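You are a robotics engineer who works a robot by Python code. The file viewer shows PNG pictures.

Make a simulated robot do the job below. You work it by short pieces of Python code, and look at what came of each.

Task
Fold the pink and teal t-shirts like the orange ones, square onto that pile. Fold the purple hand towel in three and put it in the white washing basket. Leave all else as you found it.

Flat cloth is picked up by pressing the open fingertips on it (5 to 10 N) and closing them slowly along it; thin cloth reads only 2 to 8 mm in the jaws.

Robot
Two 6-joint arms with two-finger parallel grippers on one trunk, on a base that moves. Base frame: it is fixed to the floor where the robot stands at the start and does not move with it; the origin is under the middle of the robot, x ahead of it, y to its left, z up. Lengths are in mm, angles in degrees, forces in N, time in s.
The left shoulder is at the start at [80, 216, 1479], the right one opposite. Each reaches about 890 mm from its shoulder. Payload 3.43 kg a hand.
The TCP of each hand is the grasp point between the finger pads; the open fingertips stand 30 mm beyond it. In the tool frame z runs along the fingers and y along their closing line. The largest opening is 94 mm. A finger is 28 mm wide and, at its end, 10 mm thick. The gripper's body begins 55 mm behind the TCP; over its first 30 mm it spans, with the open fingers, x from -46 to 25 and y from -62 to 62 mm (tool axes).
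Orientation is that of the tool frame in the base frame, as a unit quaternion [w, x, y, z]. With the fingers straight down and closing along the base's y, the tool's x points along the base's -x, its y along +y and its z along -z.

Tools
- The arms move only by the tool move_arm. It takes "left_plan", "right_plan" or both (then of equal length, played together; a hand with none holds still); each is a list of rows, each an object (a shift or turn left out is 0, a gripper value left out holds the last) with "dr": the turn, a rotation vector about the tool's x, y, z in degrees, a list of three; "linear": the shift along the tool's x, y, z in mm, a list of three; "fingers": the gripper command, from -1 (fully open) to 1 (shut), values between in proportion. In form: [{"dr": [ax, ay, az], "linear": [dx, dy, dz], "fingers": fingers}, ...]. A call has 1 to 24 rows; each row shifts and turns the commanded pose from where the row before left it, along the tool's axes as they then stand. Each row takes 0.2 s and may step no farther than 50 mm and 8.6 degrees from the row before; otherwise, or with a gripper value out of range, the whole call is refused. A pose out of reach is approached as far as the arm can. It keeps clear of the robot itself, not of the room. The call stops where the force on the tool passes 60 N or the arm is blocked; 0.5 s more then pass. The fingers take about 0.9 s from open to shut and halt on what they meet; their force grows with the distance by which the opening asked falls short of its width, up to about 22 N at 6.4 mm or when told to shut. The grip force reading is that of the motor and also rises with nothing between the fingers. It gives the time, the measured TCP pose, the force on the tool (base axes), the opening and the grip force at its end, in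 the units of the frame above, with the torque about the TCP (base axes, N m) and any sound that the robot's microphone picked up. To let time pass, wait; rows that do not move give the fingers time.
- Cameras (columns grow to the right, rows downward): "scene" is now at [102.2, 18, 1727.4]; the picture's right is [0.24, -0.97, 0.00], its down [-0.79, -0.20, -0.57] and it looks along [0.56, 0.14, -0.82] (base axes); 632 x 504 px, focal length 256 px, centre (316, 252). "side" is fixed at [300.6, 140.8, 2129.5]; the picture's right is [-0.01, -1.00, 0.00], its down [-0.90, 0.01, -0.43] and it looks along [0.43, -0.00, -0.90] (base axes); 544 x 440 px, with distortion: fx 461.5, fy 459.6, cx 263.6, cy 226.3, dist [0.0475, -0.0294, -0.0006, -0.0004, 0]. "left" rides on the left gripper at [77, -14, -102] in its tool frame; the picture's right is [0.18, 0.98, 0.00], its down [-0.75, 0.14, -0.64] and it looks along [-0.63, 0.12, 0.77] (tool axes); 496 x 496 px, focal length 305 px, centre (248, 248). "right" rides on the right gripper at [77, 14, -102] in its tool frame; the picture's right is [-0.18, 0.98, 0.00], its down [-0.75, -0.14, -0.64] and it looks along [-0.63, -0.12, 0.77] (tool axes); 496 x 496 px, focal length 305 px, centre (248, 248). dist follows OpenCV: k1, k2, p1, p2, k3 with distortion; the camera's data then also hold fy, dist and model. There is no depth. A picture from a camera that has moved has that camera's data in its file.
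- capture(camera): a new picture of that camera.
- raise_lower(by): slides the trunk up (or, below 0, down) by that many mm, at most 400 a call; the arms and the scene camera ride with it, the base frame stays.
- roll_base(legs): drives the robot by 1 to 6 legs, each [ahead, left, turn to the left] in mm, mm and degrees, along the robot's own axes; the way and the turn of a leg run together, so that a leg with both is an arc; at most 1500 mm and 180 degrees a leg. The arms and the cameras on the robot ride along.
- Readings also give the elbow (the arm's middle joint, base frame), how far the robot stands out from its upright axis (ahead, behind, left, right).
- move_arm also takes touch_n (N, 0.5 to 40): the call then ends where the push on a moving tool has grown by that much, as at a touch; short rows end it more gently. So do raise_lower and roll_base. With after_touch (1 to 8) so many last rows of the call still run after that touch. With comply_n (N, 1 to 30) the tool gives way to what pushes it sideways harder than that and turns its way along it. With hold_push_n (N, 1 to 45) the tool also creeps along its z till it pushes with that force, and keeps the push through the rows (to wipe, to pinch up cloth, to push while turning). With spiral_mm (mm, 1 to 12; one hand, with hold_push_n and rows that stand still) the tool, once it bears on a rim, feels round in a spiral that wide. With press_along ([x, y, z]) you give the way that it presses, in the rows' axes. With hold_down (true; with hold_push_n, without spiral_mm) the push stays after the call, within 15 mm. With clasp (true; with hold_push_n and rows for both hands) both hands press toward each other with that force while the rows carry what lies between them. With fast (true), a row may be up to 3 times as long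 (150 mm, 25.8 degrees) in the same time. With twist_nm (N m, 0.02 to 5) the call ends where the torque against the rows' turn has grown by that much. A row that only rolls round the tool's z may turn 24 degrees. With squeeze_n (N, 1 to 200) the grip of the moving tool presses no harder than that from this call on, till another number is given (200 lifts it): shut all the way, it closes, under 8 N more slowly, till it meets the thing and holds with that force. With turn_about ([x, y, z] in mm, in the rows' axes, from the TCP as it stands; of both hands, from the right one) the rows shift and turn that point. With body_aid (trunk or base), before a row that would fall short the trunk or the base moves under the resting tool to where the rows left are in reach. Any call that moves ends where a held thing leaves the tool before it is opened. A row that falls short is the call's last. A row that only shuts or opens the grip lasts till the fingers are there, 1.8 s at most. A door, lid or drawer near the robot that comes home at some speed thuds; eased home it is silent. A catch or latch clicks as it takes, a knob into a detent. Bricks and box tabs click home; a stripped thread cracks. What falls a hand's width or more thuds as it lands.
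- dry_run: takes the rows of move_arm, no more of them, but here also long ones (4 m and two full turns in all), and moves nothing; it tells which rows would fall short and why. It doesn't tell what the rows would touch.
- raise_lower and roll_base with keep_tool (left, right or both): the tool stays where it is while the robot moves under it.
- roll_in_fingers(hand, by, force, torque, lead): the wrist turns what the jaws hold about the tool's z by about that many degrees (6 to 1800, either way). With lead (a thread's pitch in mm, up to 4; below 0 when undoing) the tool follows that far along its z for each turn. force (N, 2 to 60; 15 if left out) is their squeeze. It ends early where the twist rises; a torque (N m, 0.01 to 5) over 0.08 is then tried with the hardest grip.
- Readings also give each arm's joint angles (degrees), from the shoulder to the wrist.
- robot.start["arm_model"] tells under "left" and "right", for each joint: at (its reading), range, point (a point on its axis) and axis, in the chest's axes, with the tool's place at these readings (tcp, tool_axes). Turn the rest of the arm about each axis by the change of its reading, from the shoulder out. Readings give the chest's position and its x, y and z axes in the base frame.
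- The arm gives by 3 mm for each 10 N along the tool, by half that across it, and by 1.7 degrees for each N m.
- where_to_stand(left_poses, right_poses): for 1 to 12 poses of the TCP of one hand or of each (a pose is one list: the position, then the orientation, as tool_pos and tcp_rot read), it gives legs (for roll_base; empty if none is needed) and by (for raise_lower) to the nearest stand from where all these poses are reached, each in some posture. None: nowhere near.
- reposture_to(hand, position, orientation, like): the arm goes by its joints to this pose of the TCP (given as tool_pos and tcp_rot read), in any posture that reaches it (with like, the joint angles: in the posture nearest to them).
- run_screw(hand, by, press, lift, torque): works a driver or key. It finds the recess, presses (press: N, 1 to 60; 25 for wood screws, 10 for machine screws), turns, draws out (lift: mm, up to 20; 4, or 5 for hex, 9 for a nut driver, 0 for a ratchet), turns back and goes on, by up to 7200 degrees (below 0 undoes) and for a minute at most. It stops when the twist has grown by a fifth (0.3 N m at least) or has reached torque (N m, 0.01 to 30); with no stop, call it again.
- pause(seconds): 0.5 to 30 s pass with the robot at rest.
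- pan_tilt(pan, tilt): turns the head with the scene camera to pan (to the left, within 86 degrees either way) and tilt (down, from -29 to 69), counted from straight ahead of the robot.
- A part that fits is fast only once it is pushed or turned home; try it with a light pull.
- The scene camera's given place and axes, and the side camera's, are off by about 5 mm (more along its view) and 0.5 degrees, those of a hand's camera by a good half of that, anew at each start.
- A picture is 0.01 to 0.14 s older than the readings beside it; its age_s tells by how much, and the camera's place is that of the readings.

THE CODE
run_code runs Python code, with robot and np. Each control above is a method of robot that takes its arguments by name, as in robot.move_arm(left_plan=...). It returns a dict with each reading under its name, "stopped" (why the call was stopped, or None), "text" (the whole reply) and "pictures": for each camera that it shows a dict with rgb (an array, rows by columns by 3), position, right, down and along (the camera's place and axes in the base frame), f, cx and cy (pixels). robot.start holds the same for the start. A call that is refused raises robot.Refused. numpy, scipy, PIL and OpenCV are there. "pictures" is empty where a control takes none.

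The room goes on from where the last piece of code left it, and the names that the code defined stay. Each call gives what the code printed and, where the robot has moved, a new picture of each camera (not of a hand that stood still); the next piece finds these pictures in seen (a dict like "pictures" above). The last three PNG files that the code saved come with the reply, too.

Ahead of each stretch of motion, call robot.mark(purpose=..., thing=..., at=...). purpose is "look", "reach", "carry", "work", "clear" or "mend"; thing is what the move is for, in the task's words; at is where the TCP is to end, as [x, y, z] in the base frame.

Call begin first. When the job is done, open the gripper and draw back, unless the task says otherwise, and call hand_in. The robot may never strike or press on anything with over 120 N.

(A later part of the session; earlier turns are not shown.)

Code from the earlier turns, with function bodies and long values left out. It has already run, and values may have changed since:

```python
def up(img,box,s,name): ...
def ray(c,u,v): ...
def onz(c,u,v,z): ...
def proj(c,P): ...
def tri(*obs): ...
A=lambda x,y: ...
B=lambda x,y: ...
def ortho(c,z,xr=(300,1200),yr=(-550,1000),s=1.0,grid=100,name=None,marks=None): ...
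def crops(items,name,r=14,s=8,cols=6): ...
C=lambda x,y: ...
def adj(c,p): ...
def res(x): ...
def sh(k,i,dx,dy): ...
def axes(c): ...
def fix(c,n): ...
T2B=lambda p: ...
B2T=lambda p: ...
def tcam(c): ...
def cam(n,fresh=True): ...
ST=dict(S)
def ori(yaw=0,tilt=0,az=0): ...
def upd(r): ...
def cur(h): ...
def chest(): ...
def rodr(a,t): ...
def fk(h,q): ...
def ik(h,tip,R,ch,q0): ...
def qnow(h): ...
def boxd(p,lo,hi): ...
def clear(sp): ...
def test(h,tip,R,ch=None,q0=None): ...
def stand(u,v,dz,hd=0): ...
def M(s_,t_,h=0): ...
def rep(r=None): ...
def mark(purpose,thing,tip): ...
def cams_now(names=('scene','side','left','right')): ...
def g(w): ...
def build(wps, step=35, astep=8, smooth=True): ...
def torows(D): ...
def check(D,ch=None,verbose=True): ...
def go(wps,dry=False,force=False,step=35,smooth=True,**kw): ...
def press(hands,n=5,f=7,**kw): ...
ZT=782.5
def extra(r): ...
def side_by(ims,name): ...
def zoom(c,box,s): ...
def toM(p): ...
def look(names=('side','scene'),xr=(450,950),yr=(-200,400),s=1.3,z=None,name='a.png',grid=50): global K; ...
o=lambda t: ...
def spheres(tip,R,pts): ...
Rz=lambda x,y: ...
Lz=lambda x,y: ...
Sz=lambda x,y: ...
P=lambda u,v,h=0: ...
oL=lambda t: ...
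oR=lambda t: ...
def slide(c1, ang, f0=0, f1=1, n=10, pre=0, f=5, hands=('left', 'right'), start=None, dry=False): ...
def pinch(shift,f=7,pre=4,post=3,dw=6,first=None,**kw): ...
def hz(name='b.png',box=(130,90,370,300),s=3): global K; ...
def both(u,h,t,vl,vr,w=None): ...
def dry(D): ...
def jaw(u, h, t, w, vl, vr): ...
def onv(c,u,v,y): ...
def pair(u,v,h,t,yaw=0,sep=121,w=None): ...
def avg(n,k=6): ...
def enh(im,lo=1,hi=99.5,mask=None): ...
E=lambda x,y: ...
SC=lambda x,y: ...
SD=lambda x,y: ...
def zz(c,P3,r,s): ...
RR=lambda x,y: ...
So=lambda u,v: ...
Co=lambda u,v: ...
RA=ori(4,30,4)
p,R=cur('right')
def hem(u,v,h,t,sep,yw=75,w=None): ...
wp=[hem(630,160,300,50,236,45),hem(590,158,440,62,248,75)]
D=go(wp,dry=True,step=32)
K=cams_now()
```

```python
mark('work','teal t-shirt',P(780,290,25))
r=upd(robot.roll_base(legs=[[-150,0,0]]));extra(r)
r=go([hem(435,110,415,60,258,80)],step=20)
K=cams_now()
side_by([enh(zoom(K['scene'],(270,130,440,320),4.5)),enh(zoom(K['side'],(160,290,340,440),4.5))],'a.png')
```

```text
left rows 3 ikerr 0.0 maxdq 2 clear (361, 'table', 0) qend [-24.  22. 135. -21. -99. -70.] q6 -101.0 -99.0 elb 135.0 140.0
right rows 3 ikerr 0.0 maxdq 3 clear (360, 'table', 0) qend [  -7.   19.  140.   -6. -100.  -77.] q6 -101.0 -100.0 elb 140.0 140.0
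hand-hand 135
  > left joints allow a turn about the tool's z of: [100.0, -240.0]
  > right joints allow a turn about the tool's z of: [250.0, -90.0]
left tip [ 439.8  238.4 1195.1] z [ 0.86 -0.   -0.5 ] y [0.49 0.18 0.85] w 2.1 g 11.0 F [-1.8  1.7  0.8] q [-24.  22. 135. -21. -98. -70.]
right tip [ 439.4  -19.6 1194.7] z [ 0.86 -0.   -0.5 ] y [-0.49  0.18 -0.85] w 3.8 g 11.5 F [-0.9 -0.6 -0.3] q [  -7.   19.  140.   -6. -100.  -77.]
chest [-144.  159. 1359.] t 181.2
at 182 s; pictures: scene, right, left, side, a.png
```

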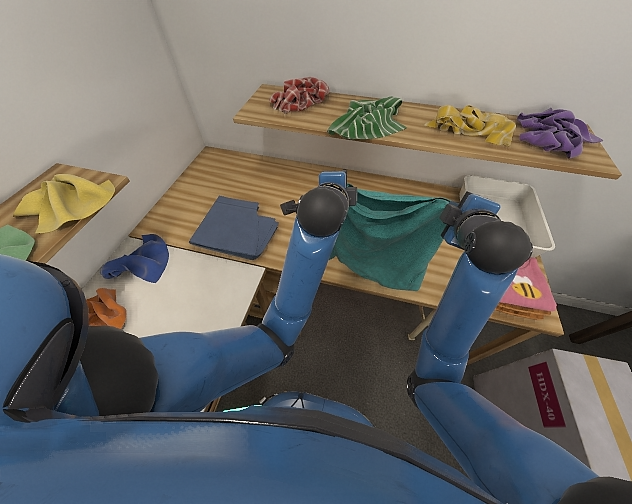

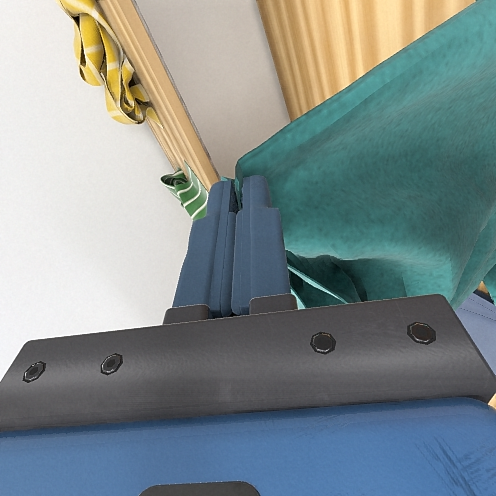

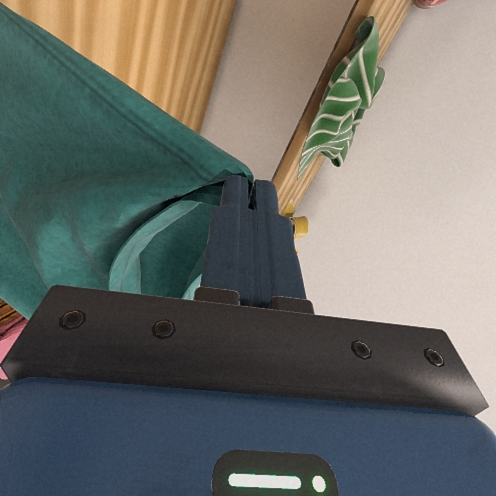

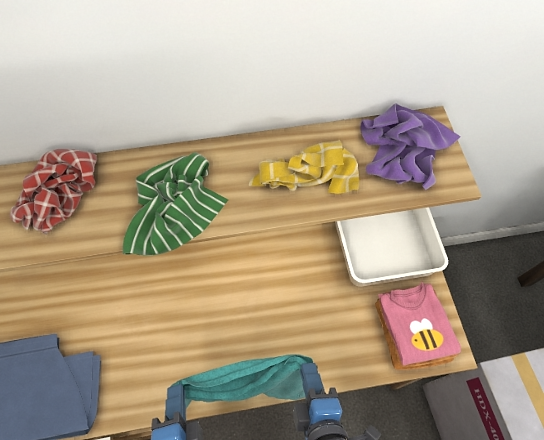

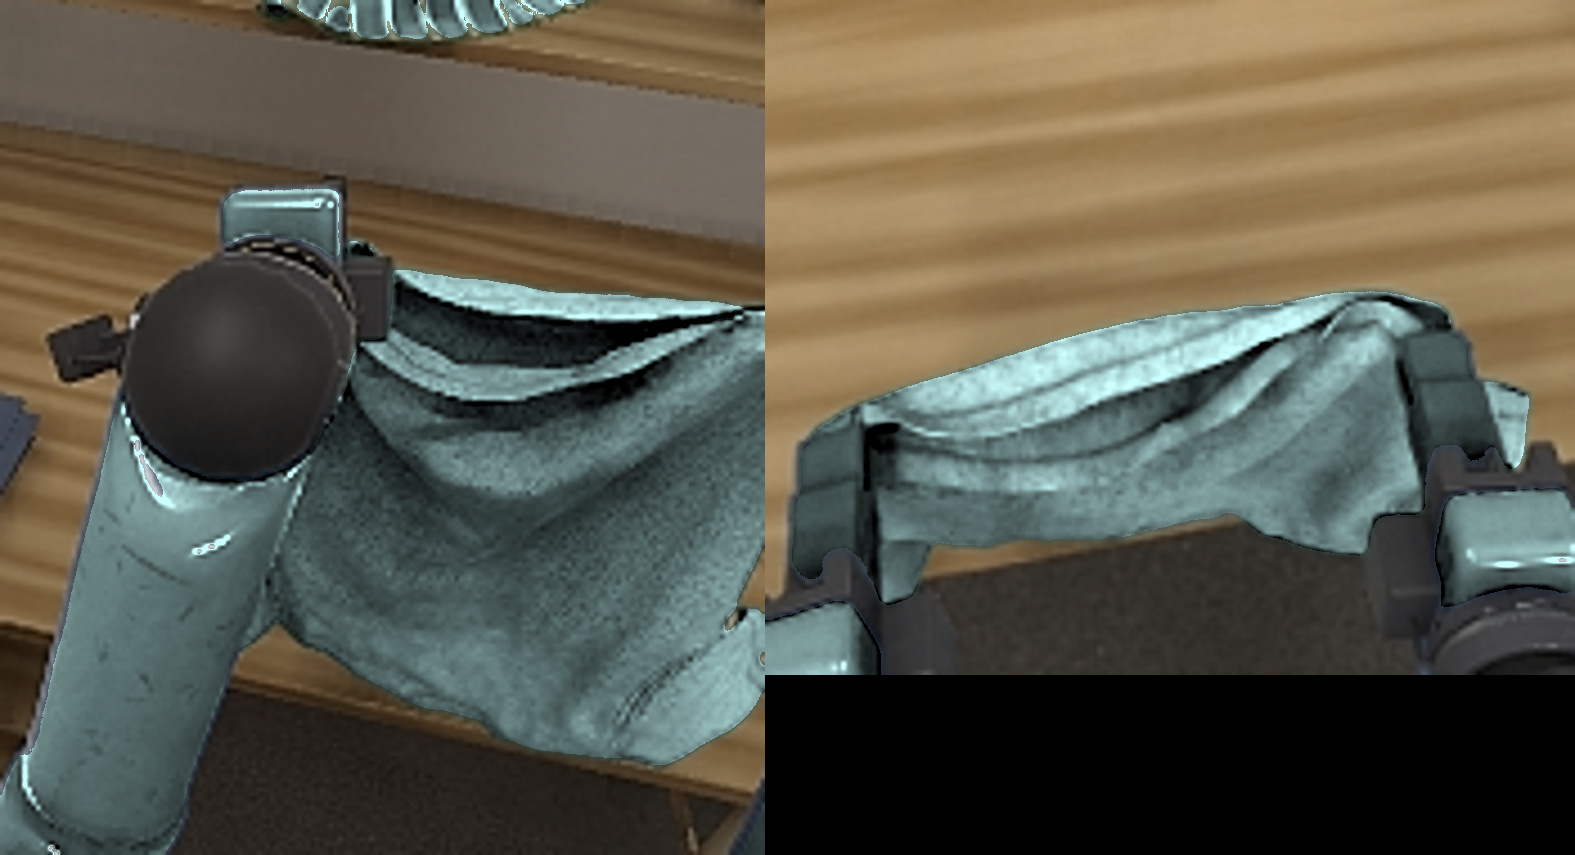

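```python
K=cams_now()
side_by([enh(zoom(K['scene'],(300,170,470,320),4.5)),enh(zoom(K['side'],(160,290,340,440),4.5))],'a.png')
def onu(c,u,v,x):
    o,d=ray(c,u,v); return o+d*(x-o[0])/d[0]
for px in[(270+660/4.5,130+765/4.5),(270+480/4.5,130+715/4.5),(270+280/4.5,130+625/4.5)]:
    print([(onu(K['scene'],*px,x)-[0,0,ZT]).round() for x in(410,435,460)])
print(tri((K['scene'],270+660/4.5,130+765/4.5),(K['side'],160+(1370-765)/4.5,290+552/4.5)))
```

```text
[array([410., -72.,   9.]), array([435., -86., -37.]), array([ 460., -100.,  -82.])]
[array([410.,  68.,  22.]), array([435.,  62., -22.]), array([460.,  56., -67.])]
[array([410., 230.,  88.]), array([435., 233.,  47.]), array([460., 236.,   6.])]
(array([368.5, -23.1, 883. ]), [23.0, 23.0])
at 185 s; pictures: a.png
```

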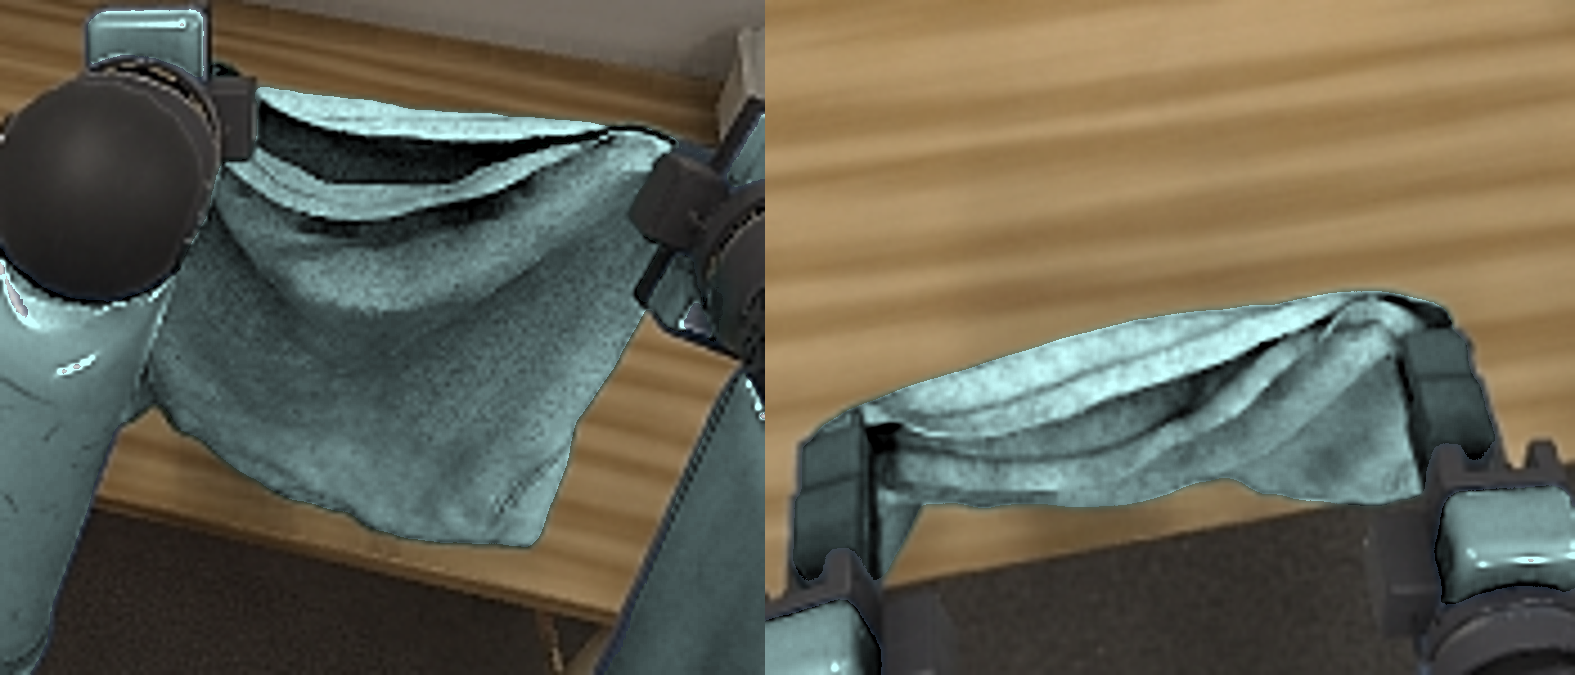

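```python
wp=[hem(448,116,388,58,258,82),hem(478,160,345,55,258,84),hem(530,185,290,52,258,86),hem(585,165,235,50,258,88)]
r=go(wp,step=20)
look(xr=(340,800),yr=(-160,440),s=1.3)
```

```text
left rows 15 ikerr 0.0 maxdq 4 clear (193, 'green', 15) qend [-10.  24.  96.  -8. -70. -79.] q6 -98.0 -70.0 elb 96.0 135.0
right rows 15 ikerr 0.0 maxdq 4 clear (216, 'green', 15) qend [-11.  24.  95.  -9. -70. -78.] q6 -99.0 -70.0 elb 95.0 140.0
hand-hand 152
  > left joints allow a turn about the tool's z of: [90.0, -250.0]
  > right joints allow a turn about the tool's z of: [250.0, -90.0]
left tip [ 585.2  295.  1017.2] z [ 0.76  0.01 -0.65] y [0.65 0.03 0.76] w 2.1 g 11.6 F [-2.5  1.   0. ] q [-10.  24.  96.  -8. -70. -79.]
right tip [ 585.4   37.1 1017.2] z [ 0.77  0.   -0.64] y [-0.64  0.03 -0.77] w 3.8 g 11.8 F [-1.3  0.4 -0.1] q [-11.  24.  95.  -9. -70. -78.]
chest [-143.  159. 1359.] t 190.4
at 191 s; pictures: scene, right, left, side, a.png
```

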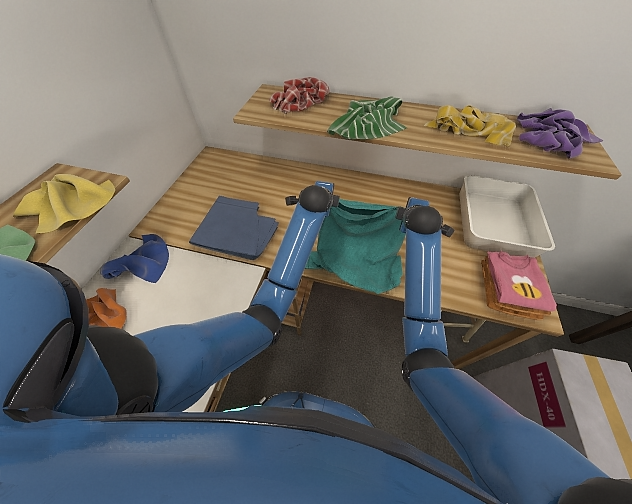

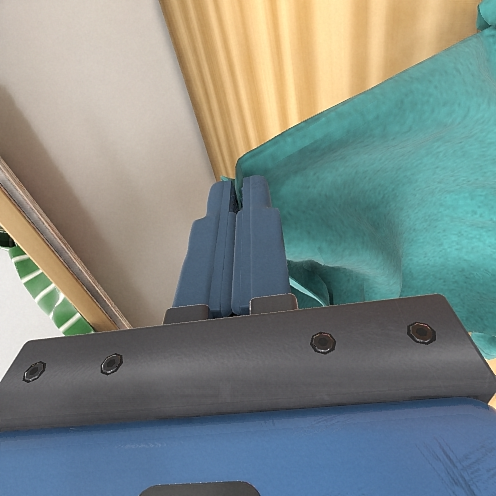

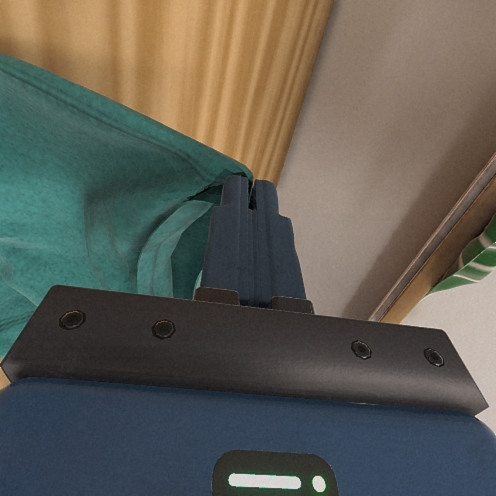

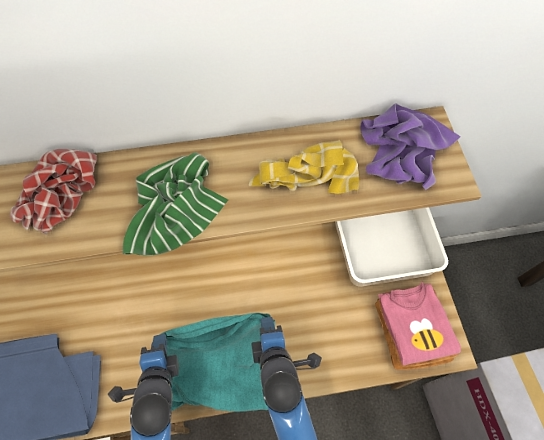

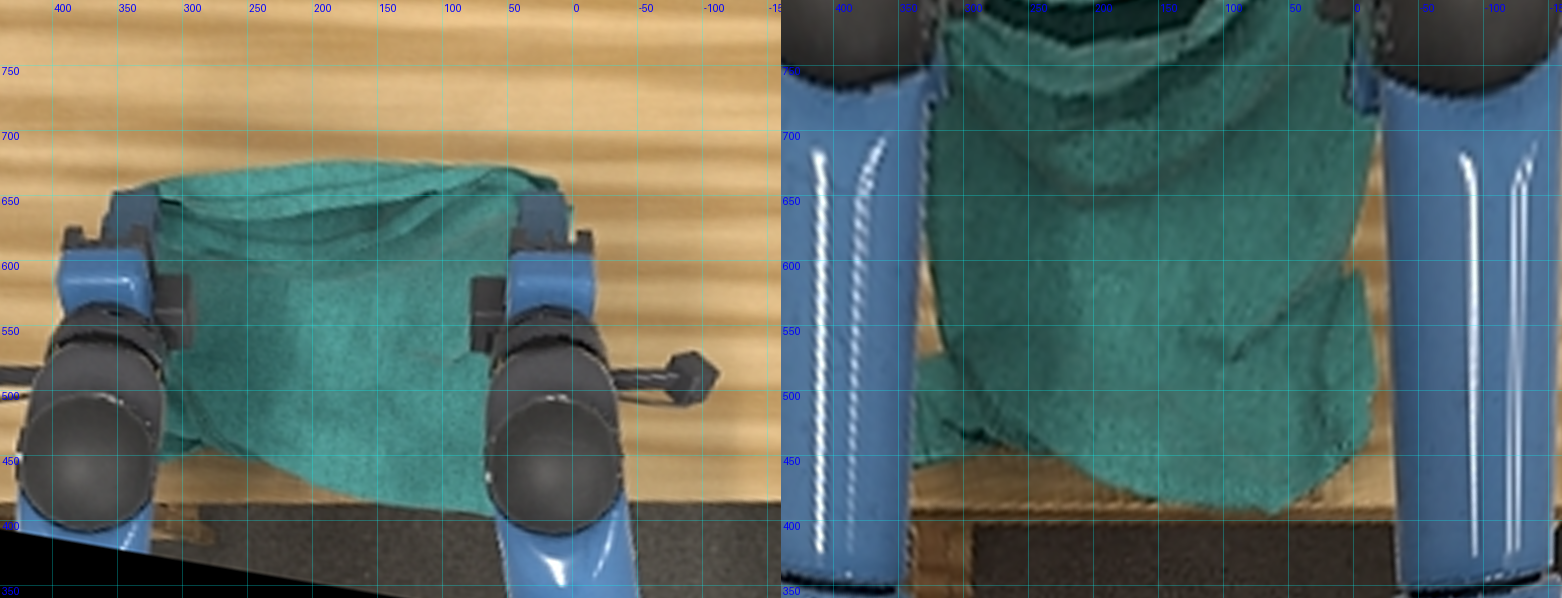

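```python
mark('mend','teal t-shirt',P(440,250,515))
wp=[hem(520,150,370,58,258,88),hem(462,130,470,64,260,88),hem(440,120,520,68,262,88)]
r=go(wp,step=30)
r=upd(robot.pause(seconds=1.0))
K=cams_now()
side_by([enh(zoom(K['scene'],(290,130,470,320),4.2)),enh(zoom(K['side'],(160,290,340,440),4.2))],'a.png')
```

```text
left rows 12 ikerr 0.0 maxdq 4 clear (193, 'green', 0) qend [ -24.   34.  138.  -22. -105.  -85.] q6 -105.0 -71.0 elb 95.0 138.0
right rows 12 ikerr 0.0 maxdq 4 clear (216, 'green', 0) qend [  -9.   33.  143.   -9. -108.  -87.] q6 -108.0 -70.0 elb 95.0 143.0
hand-hand 161
  > left joints allow a turn about the tool's z of: [80.0, -250.0]
  > right joints allow a turn about the tool's z of: [260.0, -80.0]
left tip [ 438.8  251.3 1302.7] z [ 0.93 -0.01 -0.37] y [0.37 0.03 0.93] w 2.1 g 11.5 F [-1.2  1.  -0.9] q [ -23.   34.  139.  -22. -106.  -85.]
right tip [ 441.2  -11.6 1302.9] z [ 0.92  0.   -0.38] y [-0.38  0.04 -0.92] w 3.8 g 11.7 F [-1.1  0.5  0.5] q [  -9.   34.  142.   -8. -109.  -87.]
chest [-143.  159. 1359.] t 193.6
at 195 s; pictures: scene, right, left, side, a.png
```

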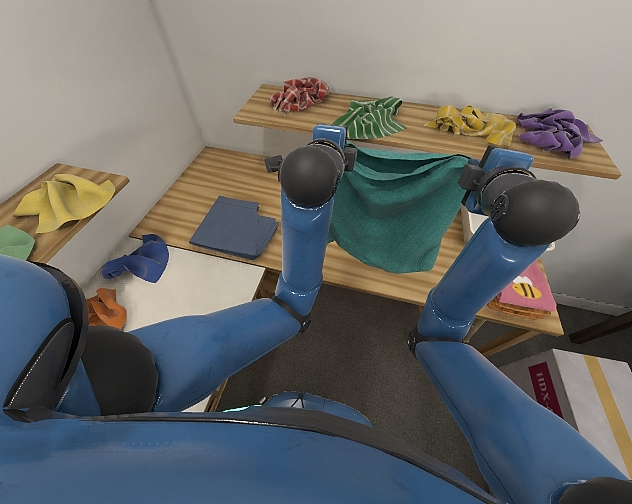

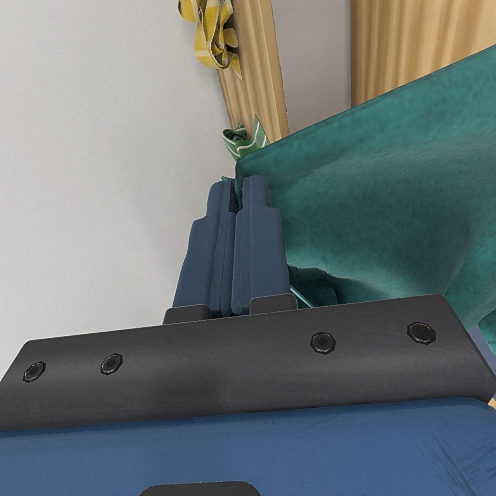

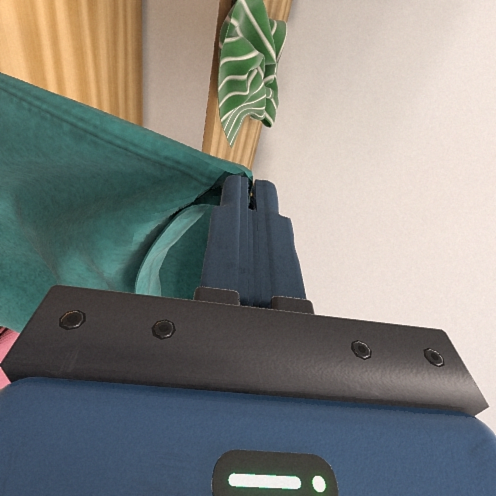

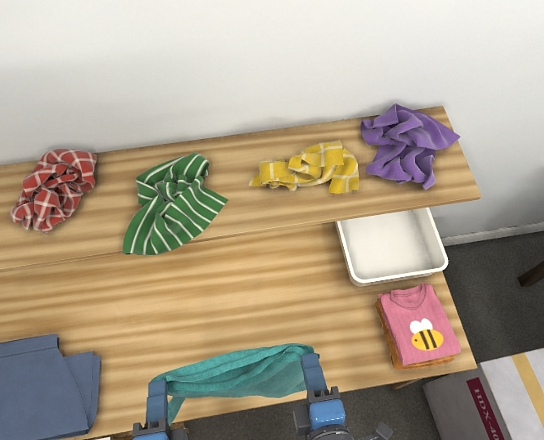

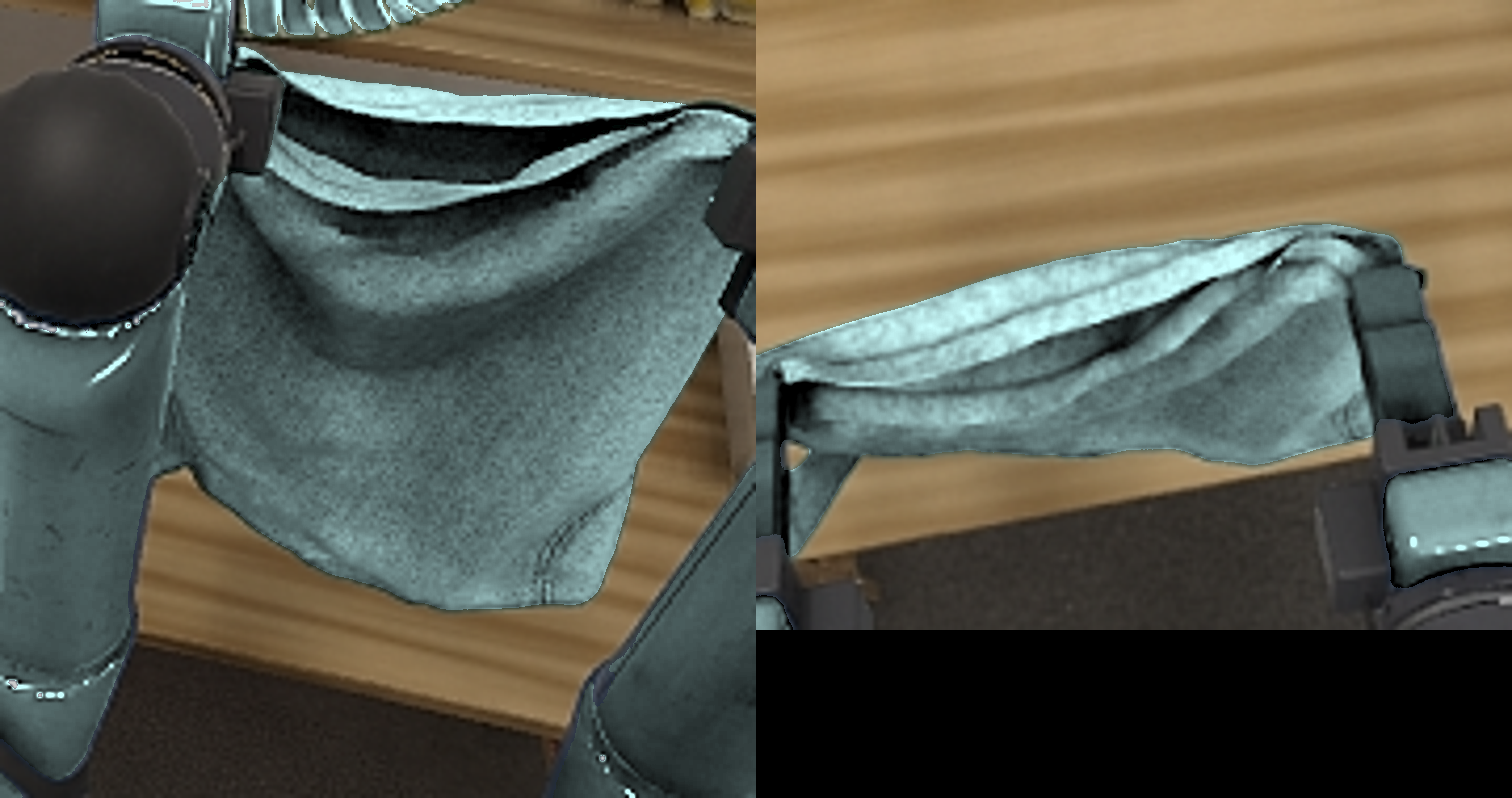

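```python
for a_,b_ in[((450,610),(1255,463)),((545,603),(1350,440)),((190,468),(855,458))]:
    p,e=tri((K['scene'],290+a_[0]/4.2,130+a_[1]/4.2),(K['side'],160+(b_[0]-756)/4.2,290+b_[1]/4.2));print((p-[0,0,ZT]).round(),e)
cs=avg('scene',8);enh(zoom(cs,(320,215,450,285),10)).save('a.png')
```

```text
[409.  30. 137.] [2.7, 2.7]
[409. -25. 173.] [4.1, 4.1]
[444. 244. 198.] [10.1, 10.1]
at 197 s; pictures: a.png
```

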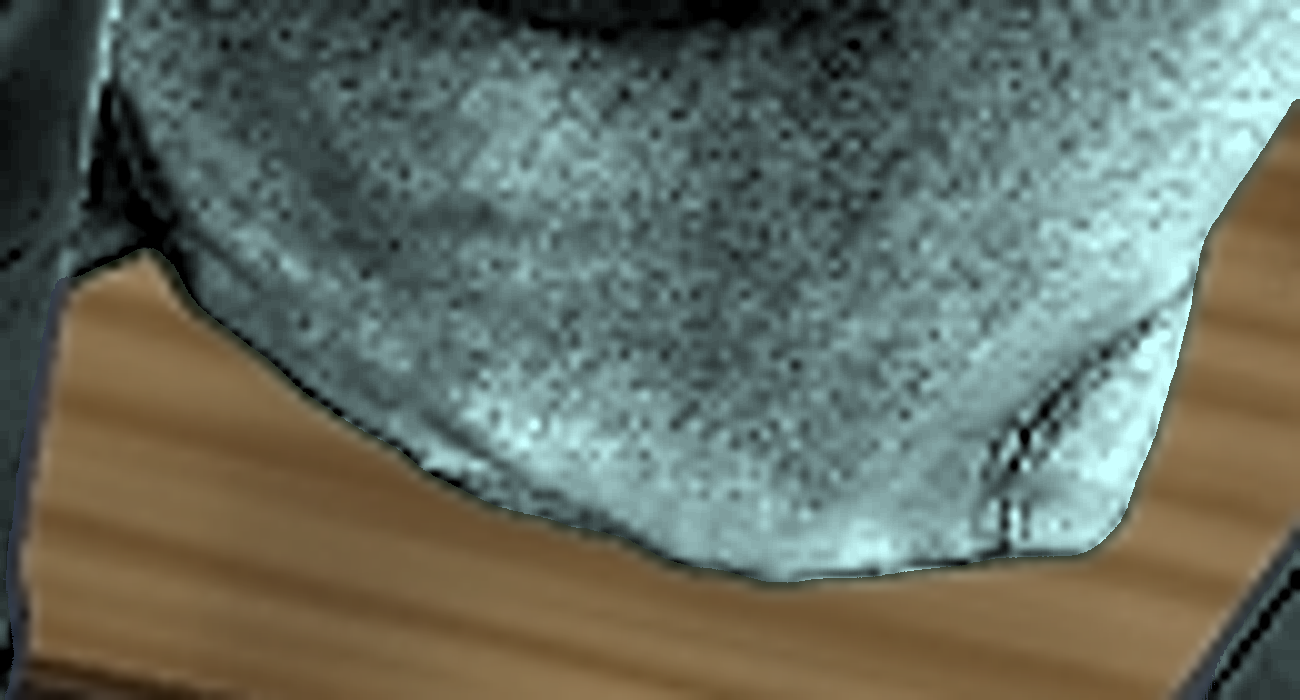

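```python
mark('work','teal t-shirt',P(600,290,150))
r=upd(robot.roll_base(legs=[[-80,0,0]]));extra(r);rep(r)
wp=[hem(352,80,400,60,262,88),hem(356,100,310,54,262,88),hem(400,160,270,52,262,88),hem(470,175,225,50,262,88),hem(540,170,190,50,262,88)]
D=go(wp,dry=True,step=22);dry(D)
r=go(wp,step=22)
look(xr=(300,760),yr=(-160,440),s=1.3)
```

```text
left tip [ 353.1  251.2 1304. ] z [ 0.93 -0.01 -0.37] y [0.37 0.03 0.93] w 2.1 g 11.1 F [-3.6  0.5 -0.8] q [ -23.   34.  139.  -22. -105.  -85.]
right tip [ 354.9  -12.3 1304.7] z [ 0.93  0.   -0.38] y [-0.38  0.04 -0.93] w 3.8 g 12.2 F [-1.5  0.8  1.1] q [  -9.   34.  142.   -9. -108.  -87.]
chest [-229.  159. 1359.] t 198.7
left rows 23 ikerr 0.0 maxdq 6 clear (192, 'table', 23) qend [ -8.  28.  81.  -7. -59. -79.] q6 -105.0 -59.0 elb 81.0 139.0
right rows 23 ikerr 0.0 maxdq 5 clear (192, 'table', 23) qend [-11.  28.  80.  -9. -59. -76.] q6 -108.0 -59.0 elb 80.0 143.0
hand-hand 166
every row is in reach
left rows 23 ikerr 0.0 maxdq 6 clear (192, 'table', 23) qend [ -8.  28.  81.  -7. -59. -79.] q6 -105.0 -59.0 elb 81.0 139.0
right rows 23 ikerr 0.0 maxdq 5 clear (192, 'table', 23) qend [-11.  28.  80.  -9. -59. -76.] q6 -108.0 -59.0 elb 80.0 143.0
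hand-hand 166
  > left joints allow a turn about the tool's z of: [90.0, -250.0]
  > right joints allow a turn about the tool's z of: [240.0, -90.0]
left tip [542.4 301.2 970.5] z [ 0.77  0.   -0.64] y [0.64 0.03 0.77] w 2.1 g 11.4 F [-2.5 -1.1  0.3] q [ -8.  28.  81.  -7. -59. -79.]
right tip [542.7  39.  971.7] z [ 0.77 -0.   -0.64] y [-0.64  0.03 -0.77] w 3.8 g 11.4 F [-2.2  0.   0. ] q [-11.  28.  80. -10. -59. -76.]
chest [-226.  159. 1359.] t 204.2
at 205 s; pictures: scene, right, left, side, a.png
```

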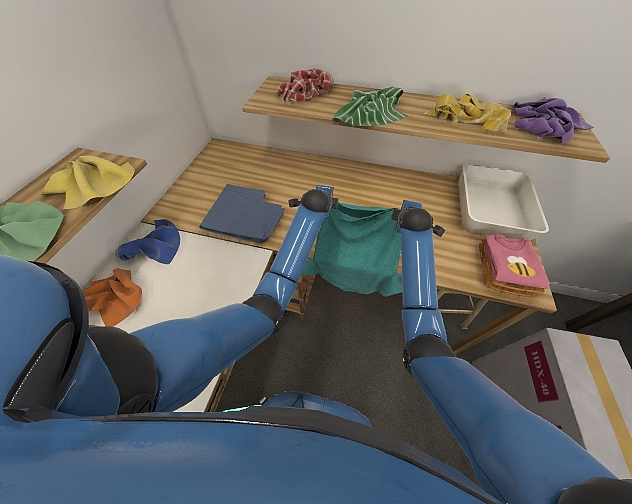

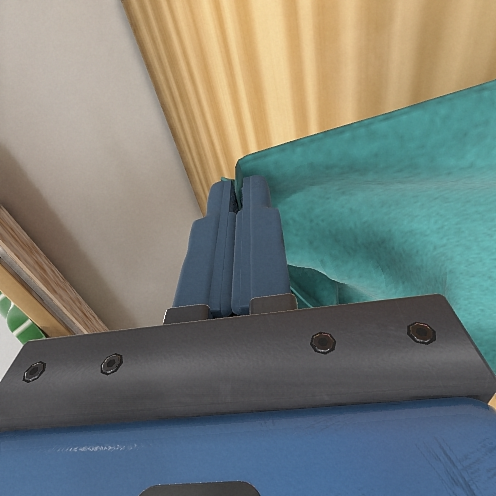

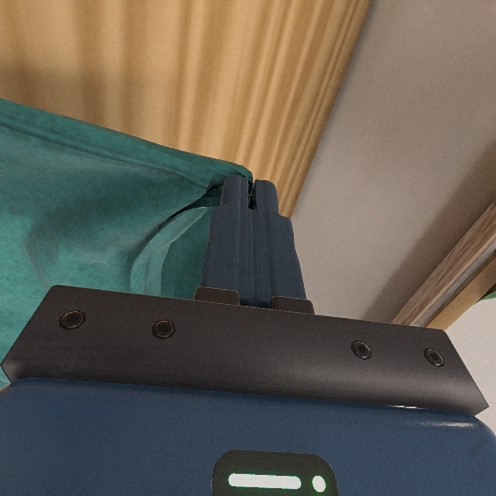

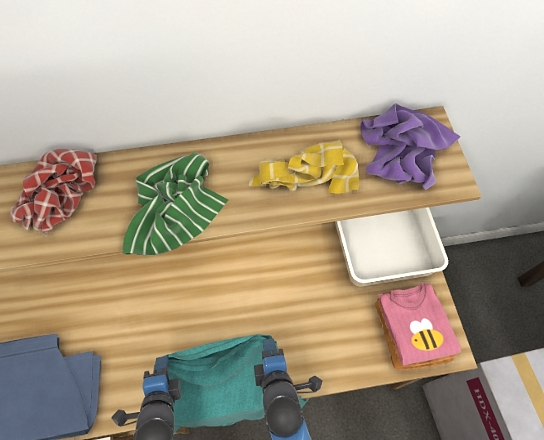

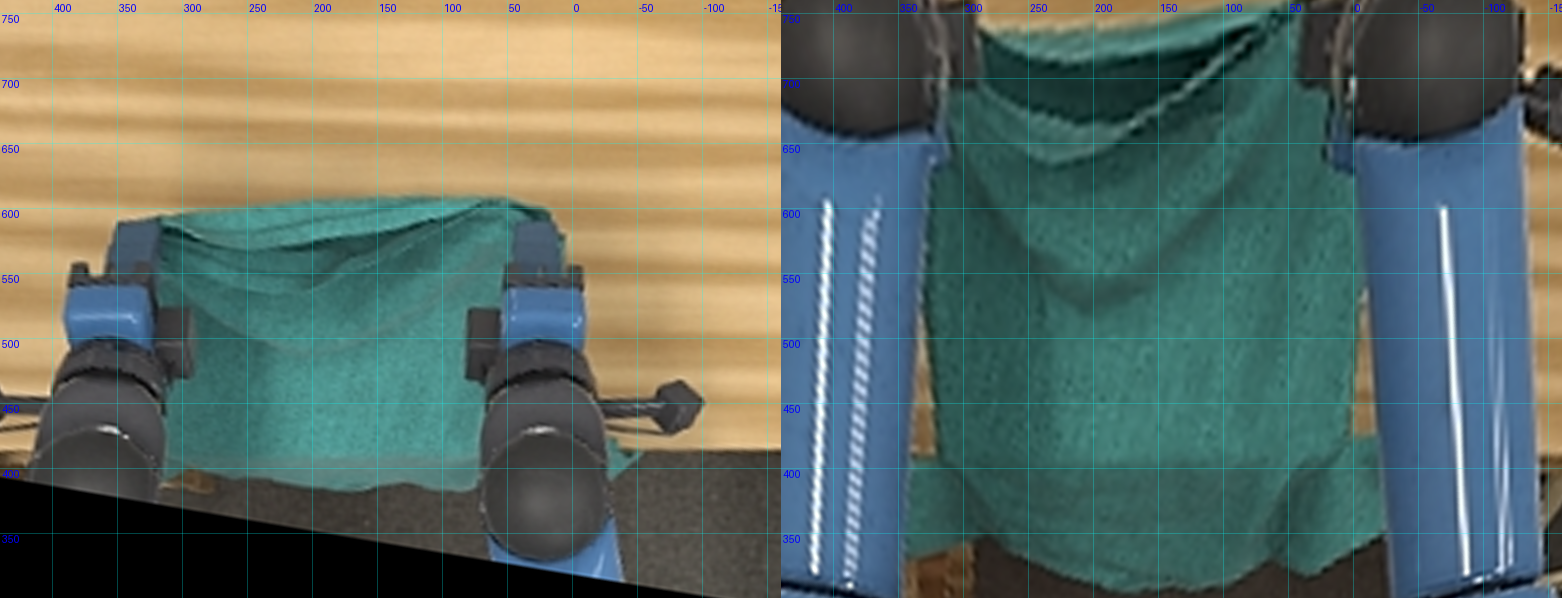

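```python
r=go([hem(595,168,145,50,262,88)],step=20)
r=upd(robot.roll_base(legs=[[378,0,0]],keep_tool='both'));extra(r);rep(r)
wp=[hem(690,166,100,36,262,88),hem(770,165,50,18,262,88),hem(790,165,24,10,262,88)]
r=go(wp,step=18)
look(xr=(330,860),yr=(-130,460),s=1.3)
```

```text
left rows 4 ikerr 0.0 maxdq 7 clear (147, 'table', 4) qend [ -8.  37.  58.  -8. -45. -77.] q6 -59.0 -45.0 elb 58.0 81.0
right rows 4 ikerr 0.0 maxdq 7 clear (147, 'table', 4) qend [ -9.  37.  56. -10. -45. -75.] q6 -59.0 -45.0 elb 56.0 80.0
hand-hand 166
  > left joints allow a turn about the tool's z of: [90.0, -250.0]
  > right joints allow a turn about the tool's z of: [240.0, -90.0]
left tip [595.1 298.1 927.1] z [ 0.77  0.   -0.64] y [0.64 0.03 0.77] w 2.1 g 11.4 F [-1.6  0.8  1.1] q [ -8.  37.  58.  -8. -45. -77.]
right tip [594.6  36.5 926.5] z [ 0.76  0.   -0.65] y [-0.65  0.04 -0.76] w 3.8 g 11.2 F [-1.3 -0.5  1.3] q [ -9.  37.  57. -10. -45. -75.]
chest [-226.  159. 1359.] t 206.4
left tip [593.6 298.6 926.7] z [ 0.77  0.   -0.64] y [0.64 0.03 0.77] w 2.1 g 11.1 F [ 0.2 -0.1 -1.1] q [-23. -24. 133. -20. -62. -64.]
right tip [594.1  36.8 926.8] z [ 0.76  0.   -0.65] y [-0.65  0.04 -0.76] w 3.8 g 11.5 F [-0.9  0.6  0.7] q [-27. -23. 132. -22. -64. -60.]
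chest [ 151.  159. 1359.] t 214.5
left rows 14 ikerr 0.0 maxdq 10 clear (31, 'green', 13) qend [ -9.  28.  65.  -1. -83. -79.] q6 -84.0 -62.0 elb 65.0 133.0
right rows 14 ikerr 0.0 maxdq 10 clear (31, 'shelf', 14) qend [-10.  29.  64.  -2. -83. -78.] q6 -84.0 -64.0 elb 64.0 132.0
hand-hand 166
  > left joints allow a turn about the tool's z of: [90.0, -250.0]
  > right joints allow a turn about the tool's z of: [250.0, -90.0]
left tip [789.7 295.2 806.1] z [ 0.17 -0.   -0.99] y [0.98 0.03 0.17] w 1.8 g 11.2 F [-0.6  0.3 -0.1] q [ -9.  28.  64.  -2. -83. -79.]
right tip [790.3  34.2 805.8] z [ 0.18 -0.   -0.98] y [-0.98  0.03 -0.18] w 3.8 g 11.2 F [-0.6  0.1  1.9] q [-10.  29.  64.  -2. -83. -78.]
chest [ 151.  159. 1359.] t 218.6
at 219 s; pictures: scene, right, left, side, a.png
```

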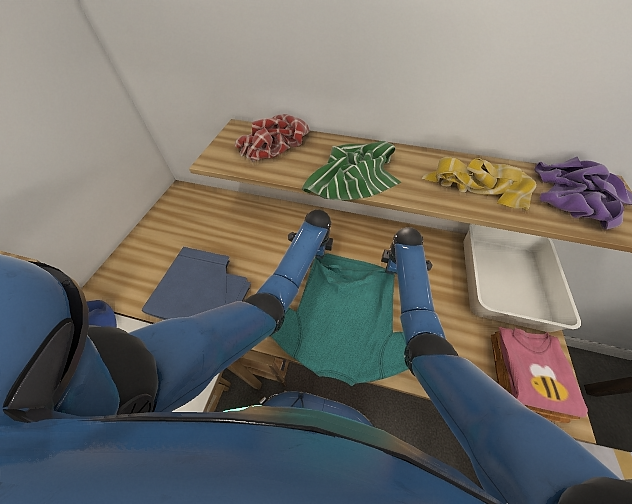

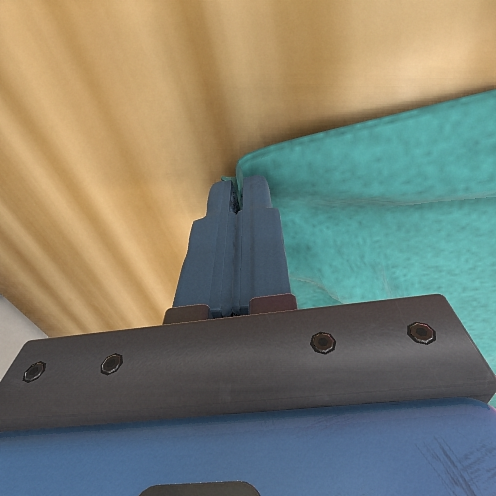

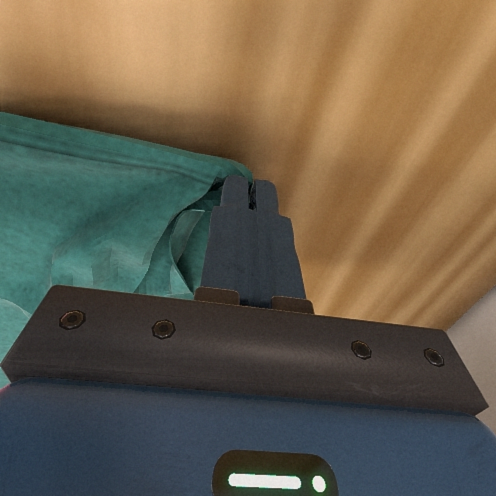

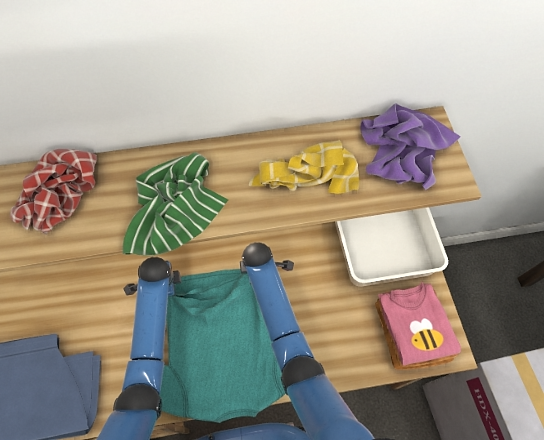

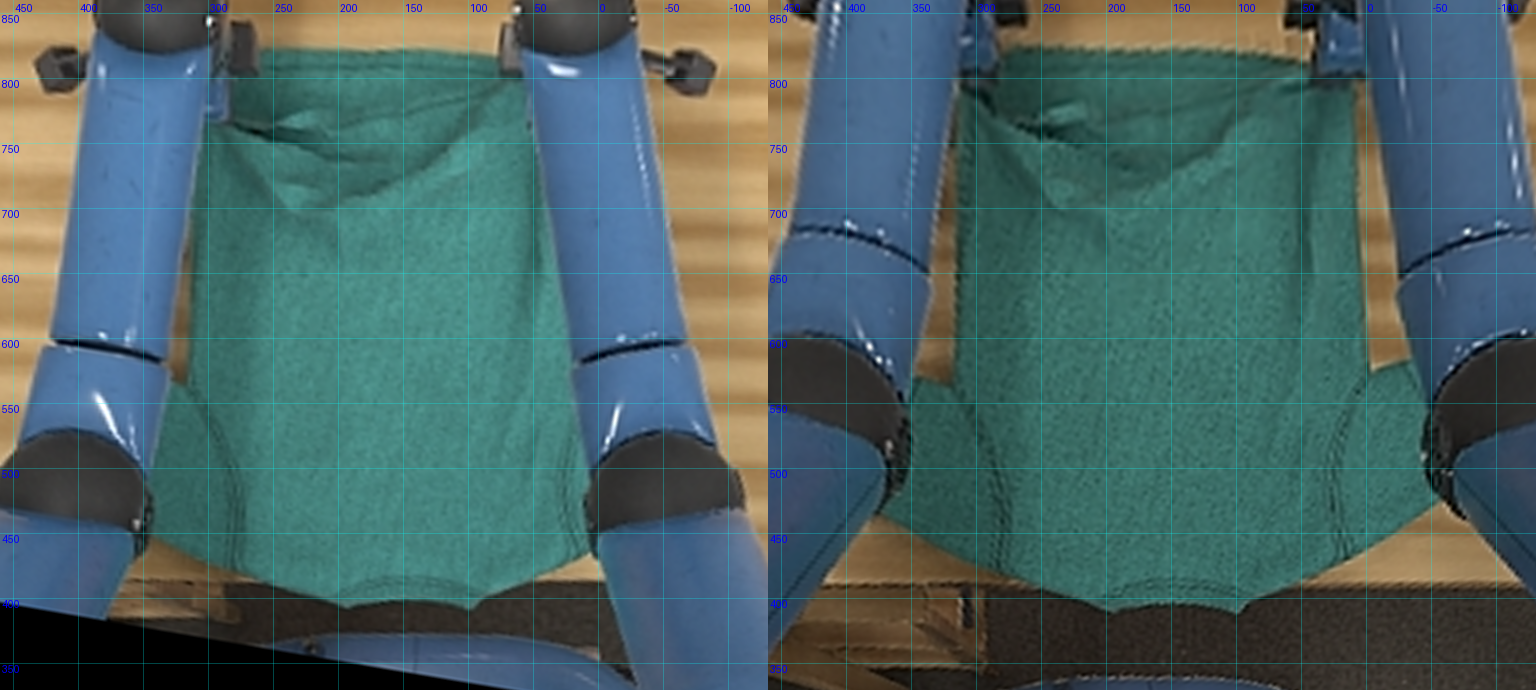

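```python
mark('clear','teal t-shirt',P(700,330,110))
r=go([hem(794,165,20,8,266,88,w=30),dict(hem(800,165,22,8,272,88,w=34),n=2),hem(790,165,55,18,300,80,w=36),dict(left=(P(720,360,110),ori(-60,22,-10),36),right=(P(720,-40,110),ori(60,22,10),36))],step=26)
K={n:avg(n,3) for n in('scene','side','left','right')}
side_by([enh(ortho(K[n],ZT+4,xr=(360,880),yr=(-120,440),s=1.4,grid=50)) for n in('side','scene')],'a.png')
```

```text
left rows 10 ikerr 0.0 maxdq 10 clear (21, 'green', 6) qend [  0.  10. 105.   4. -93. -59.] q6 -93.0 -83.0 elb 58.0 105.0
right rows 10 ikerr 0.0 maxdq 10 clear (25, 'shelf', 4) qend [ -0.  10. 105.   4. -93. -59.] q6 -93.0 -82.0 elb 58.0 105.0
hand-hand 165
  > left joints allow a turn about the tool's z of: [110.0, -230.0]
  > right joints allow a turn about the tool's z of: [230.0, -110.0]
left tip [719.9 361.2 893.1] z [ 0.37 -0.06 -0.93] y [0.81 0.51 0.29] w 36.8 g 0.2 F [-2.4 -0.   0.8] q [  0.  10. 105.   4. -94. -59.]
right tip [719.7 -40.3 894.3] z [ 0.36  0.07 -0.93] y [-0.81  0.51 -0.28] w 34.6 g 0.1 F [-0.8  0.2 -0.5] q [ -0.  10. 105.   4. -94. -59.]
chest [ 151.  159. 1359.] t 222.6
at 223 s; pictures: scene, right, left, side, a.png
```

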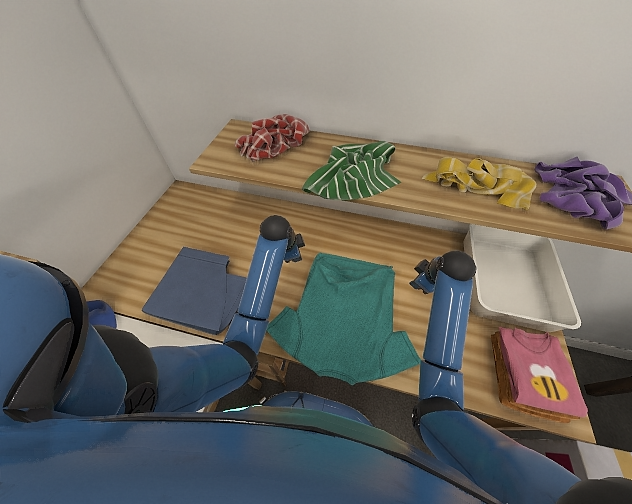

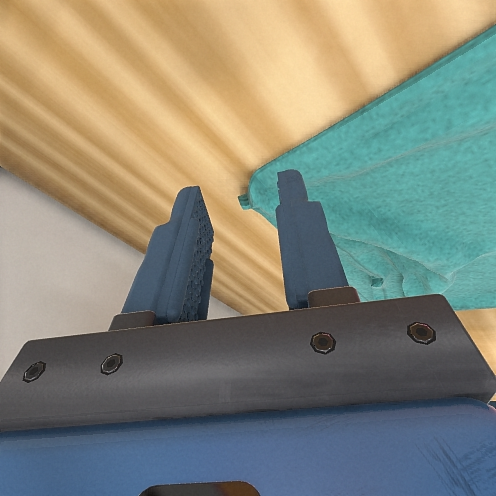

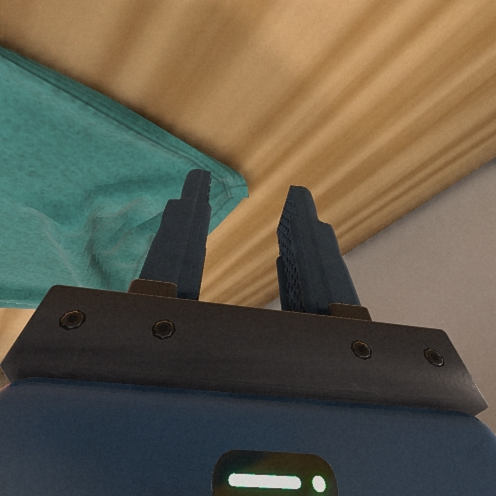

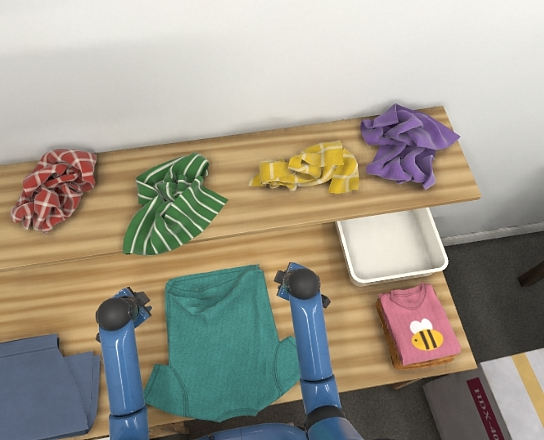

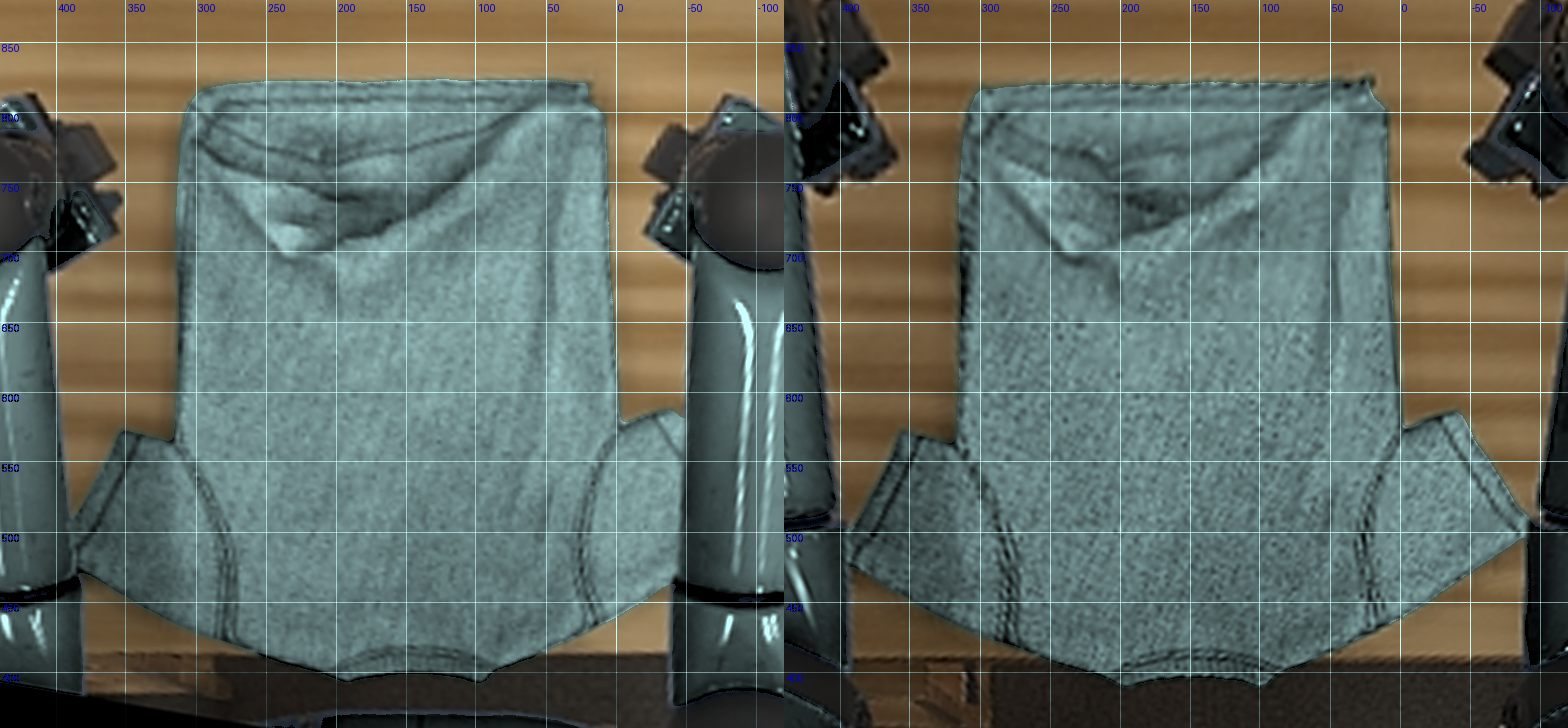

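```python
mark('reach','teal t-shirt',P(777,203,8))
RW=ori(0,20,0)
wp=[dict(left=(P(760,240,60),ori(-12,20,0),50),right=(P(600,70,60),ori(15,6,0),60)),dict(left=(P(776,203,22),RW,50),right=(P(560,110,8),ori(0),60),n=3)]
r=go(wp,step=34)
K=cams_now();enh(zoom(K['left'],(40,20,460,300),3)).save('a.png')
```

```text
left rows 9 ikerr 0.0 maxdq 11 clear (49, 'green', 6) qend [-20.  23.  71.  -7. -75.  21.] q6 -94.0 -75.0 elb 71.0 105.0
right rows 9 ikerr 0.0 maxdq 11 clear (80, 'shelf', 0) qend [ -27.    2.   99.   -0. -102.   27.] q6 -105.0 -94.0 elb 99.0 110.0
hand-hand 39
  > left joints allow a turn about the tool's z of: [190.0, -150.0]
  > right joints allow a turn about the tool's z of: [140.0, -200.0]
left tip [776.7 202.5 804.8] z [ 0.34  0.   -0.94] y [-0.  1. -0.] w 49.7 g 0.2 F [-0.5  1.2  1.5] q [-20.  23.  71.  -7. -75.  21.]
right tip [559.9 109.8 789.3] z [ 0.  0. -1.] y [0.01 1.   0.  ] w 59.8 g 0.2 F [0.5 0.1 0.7] q [ -27.    2.   99.    0. -101.   27.]
chest [ 151.  159. 1359.] t 224.9
at 225 s; pictures: scene, right, left, side, a.png
```

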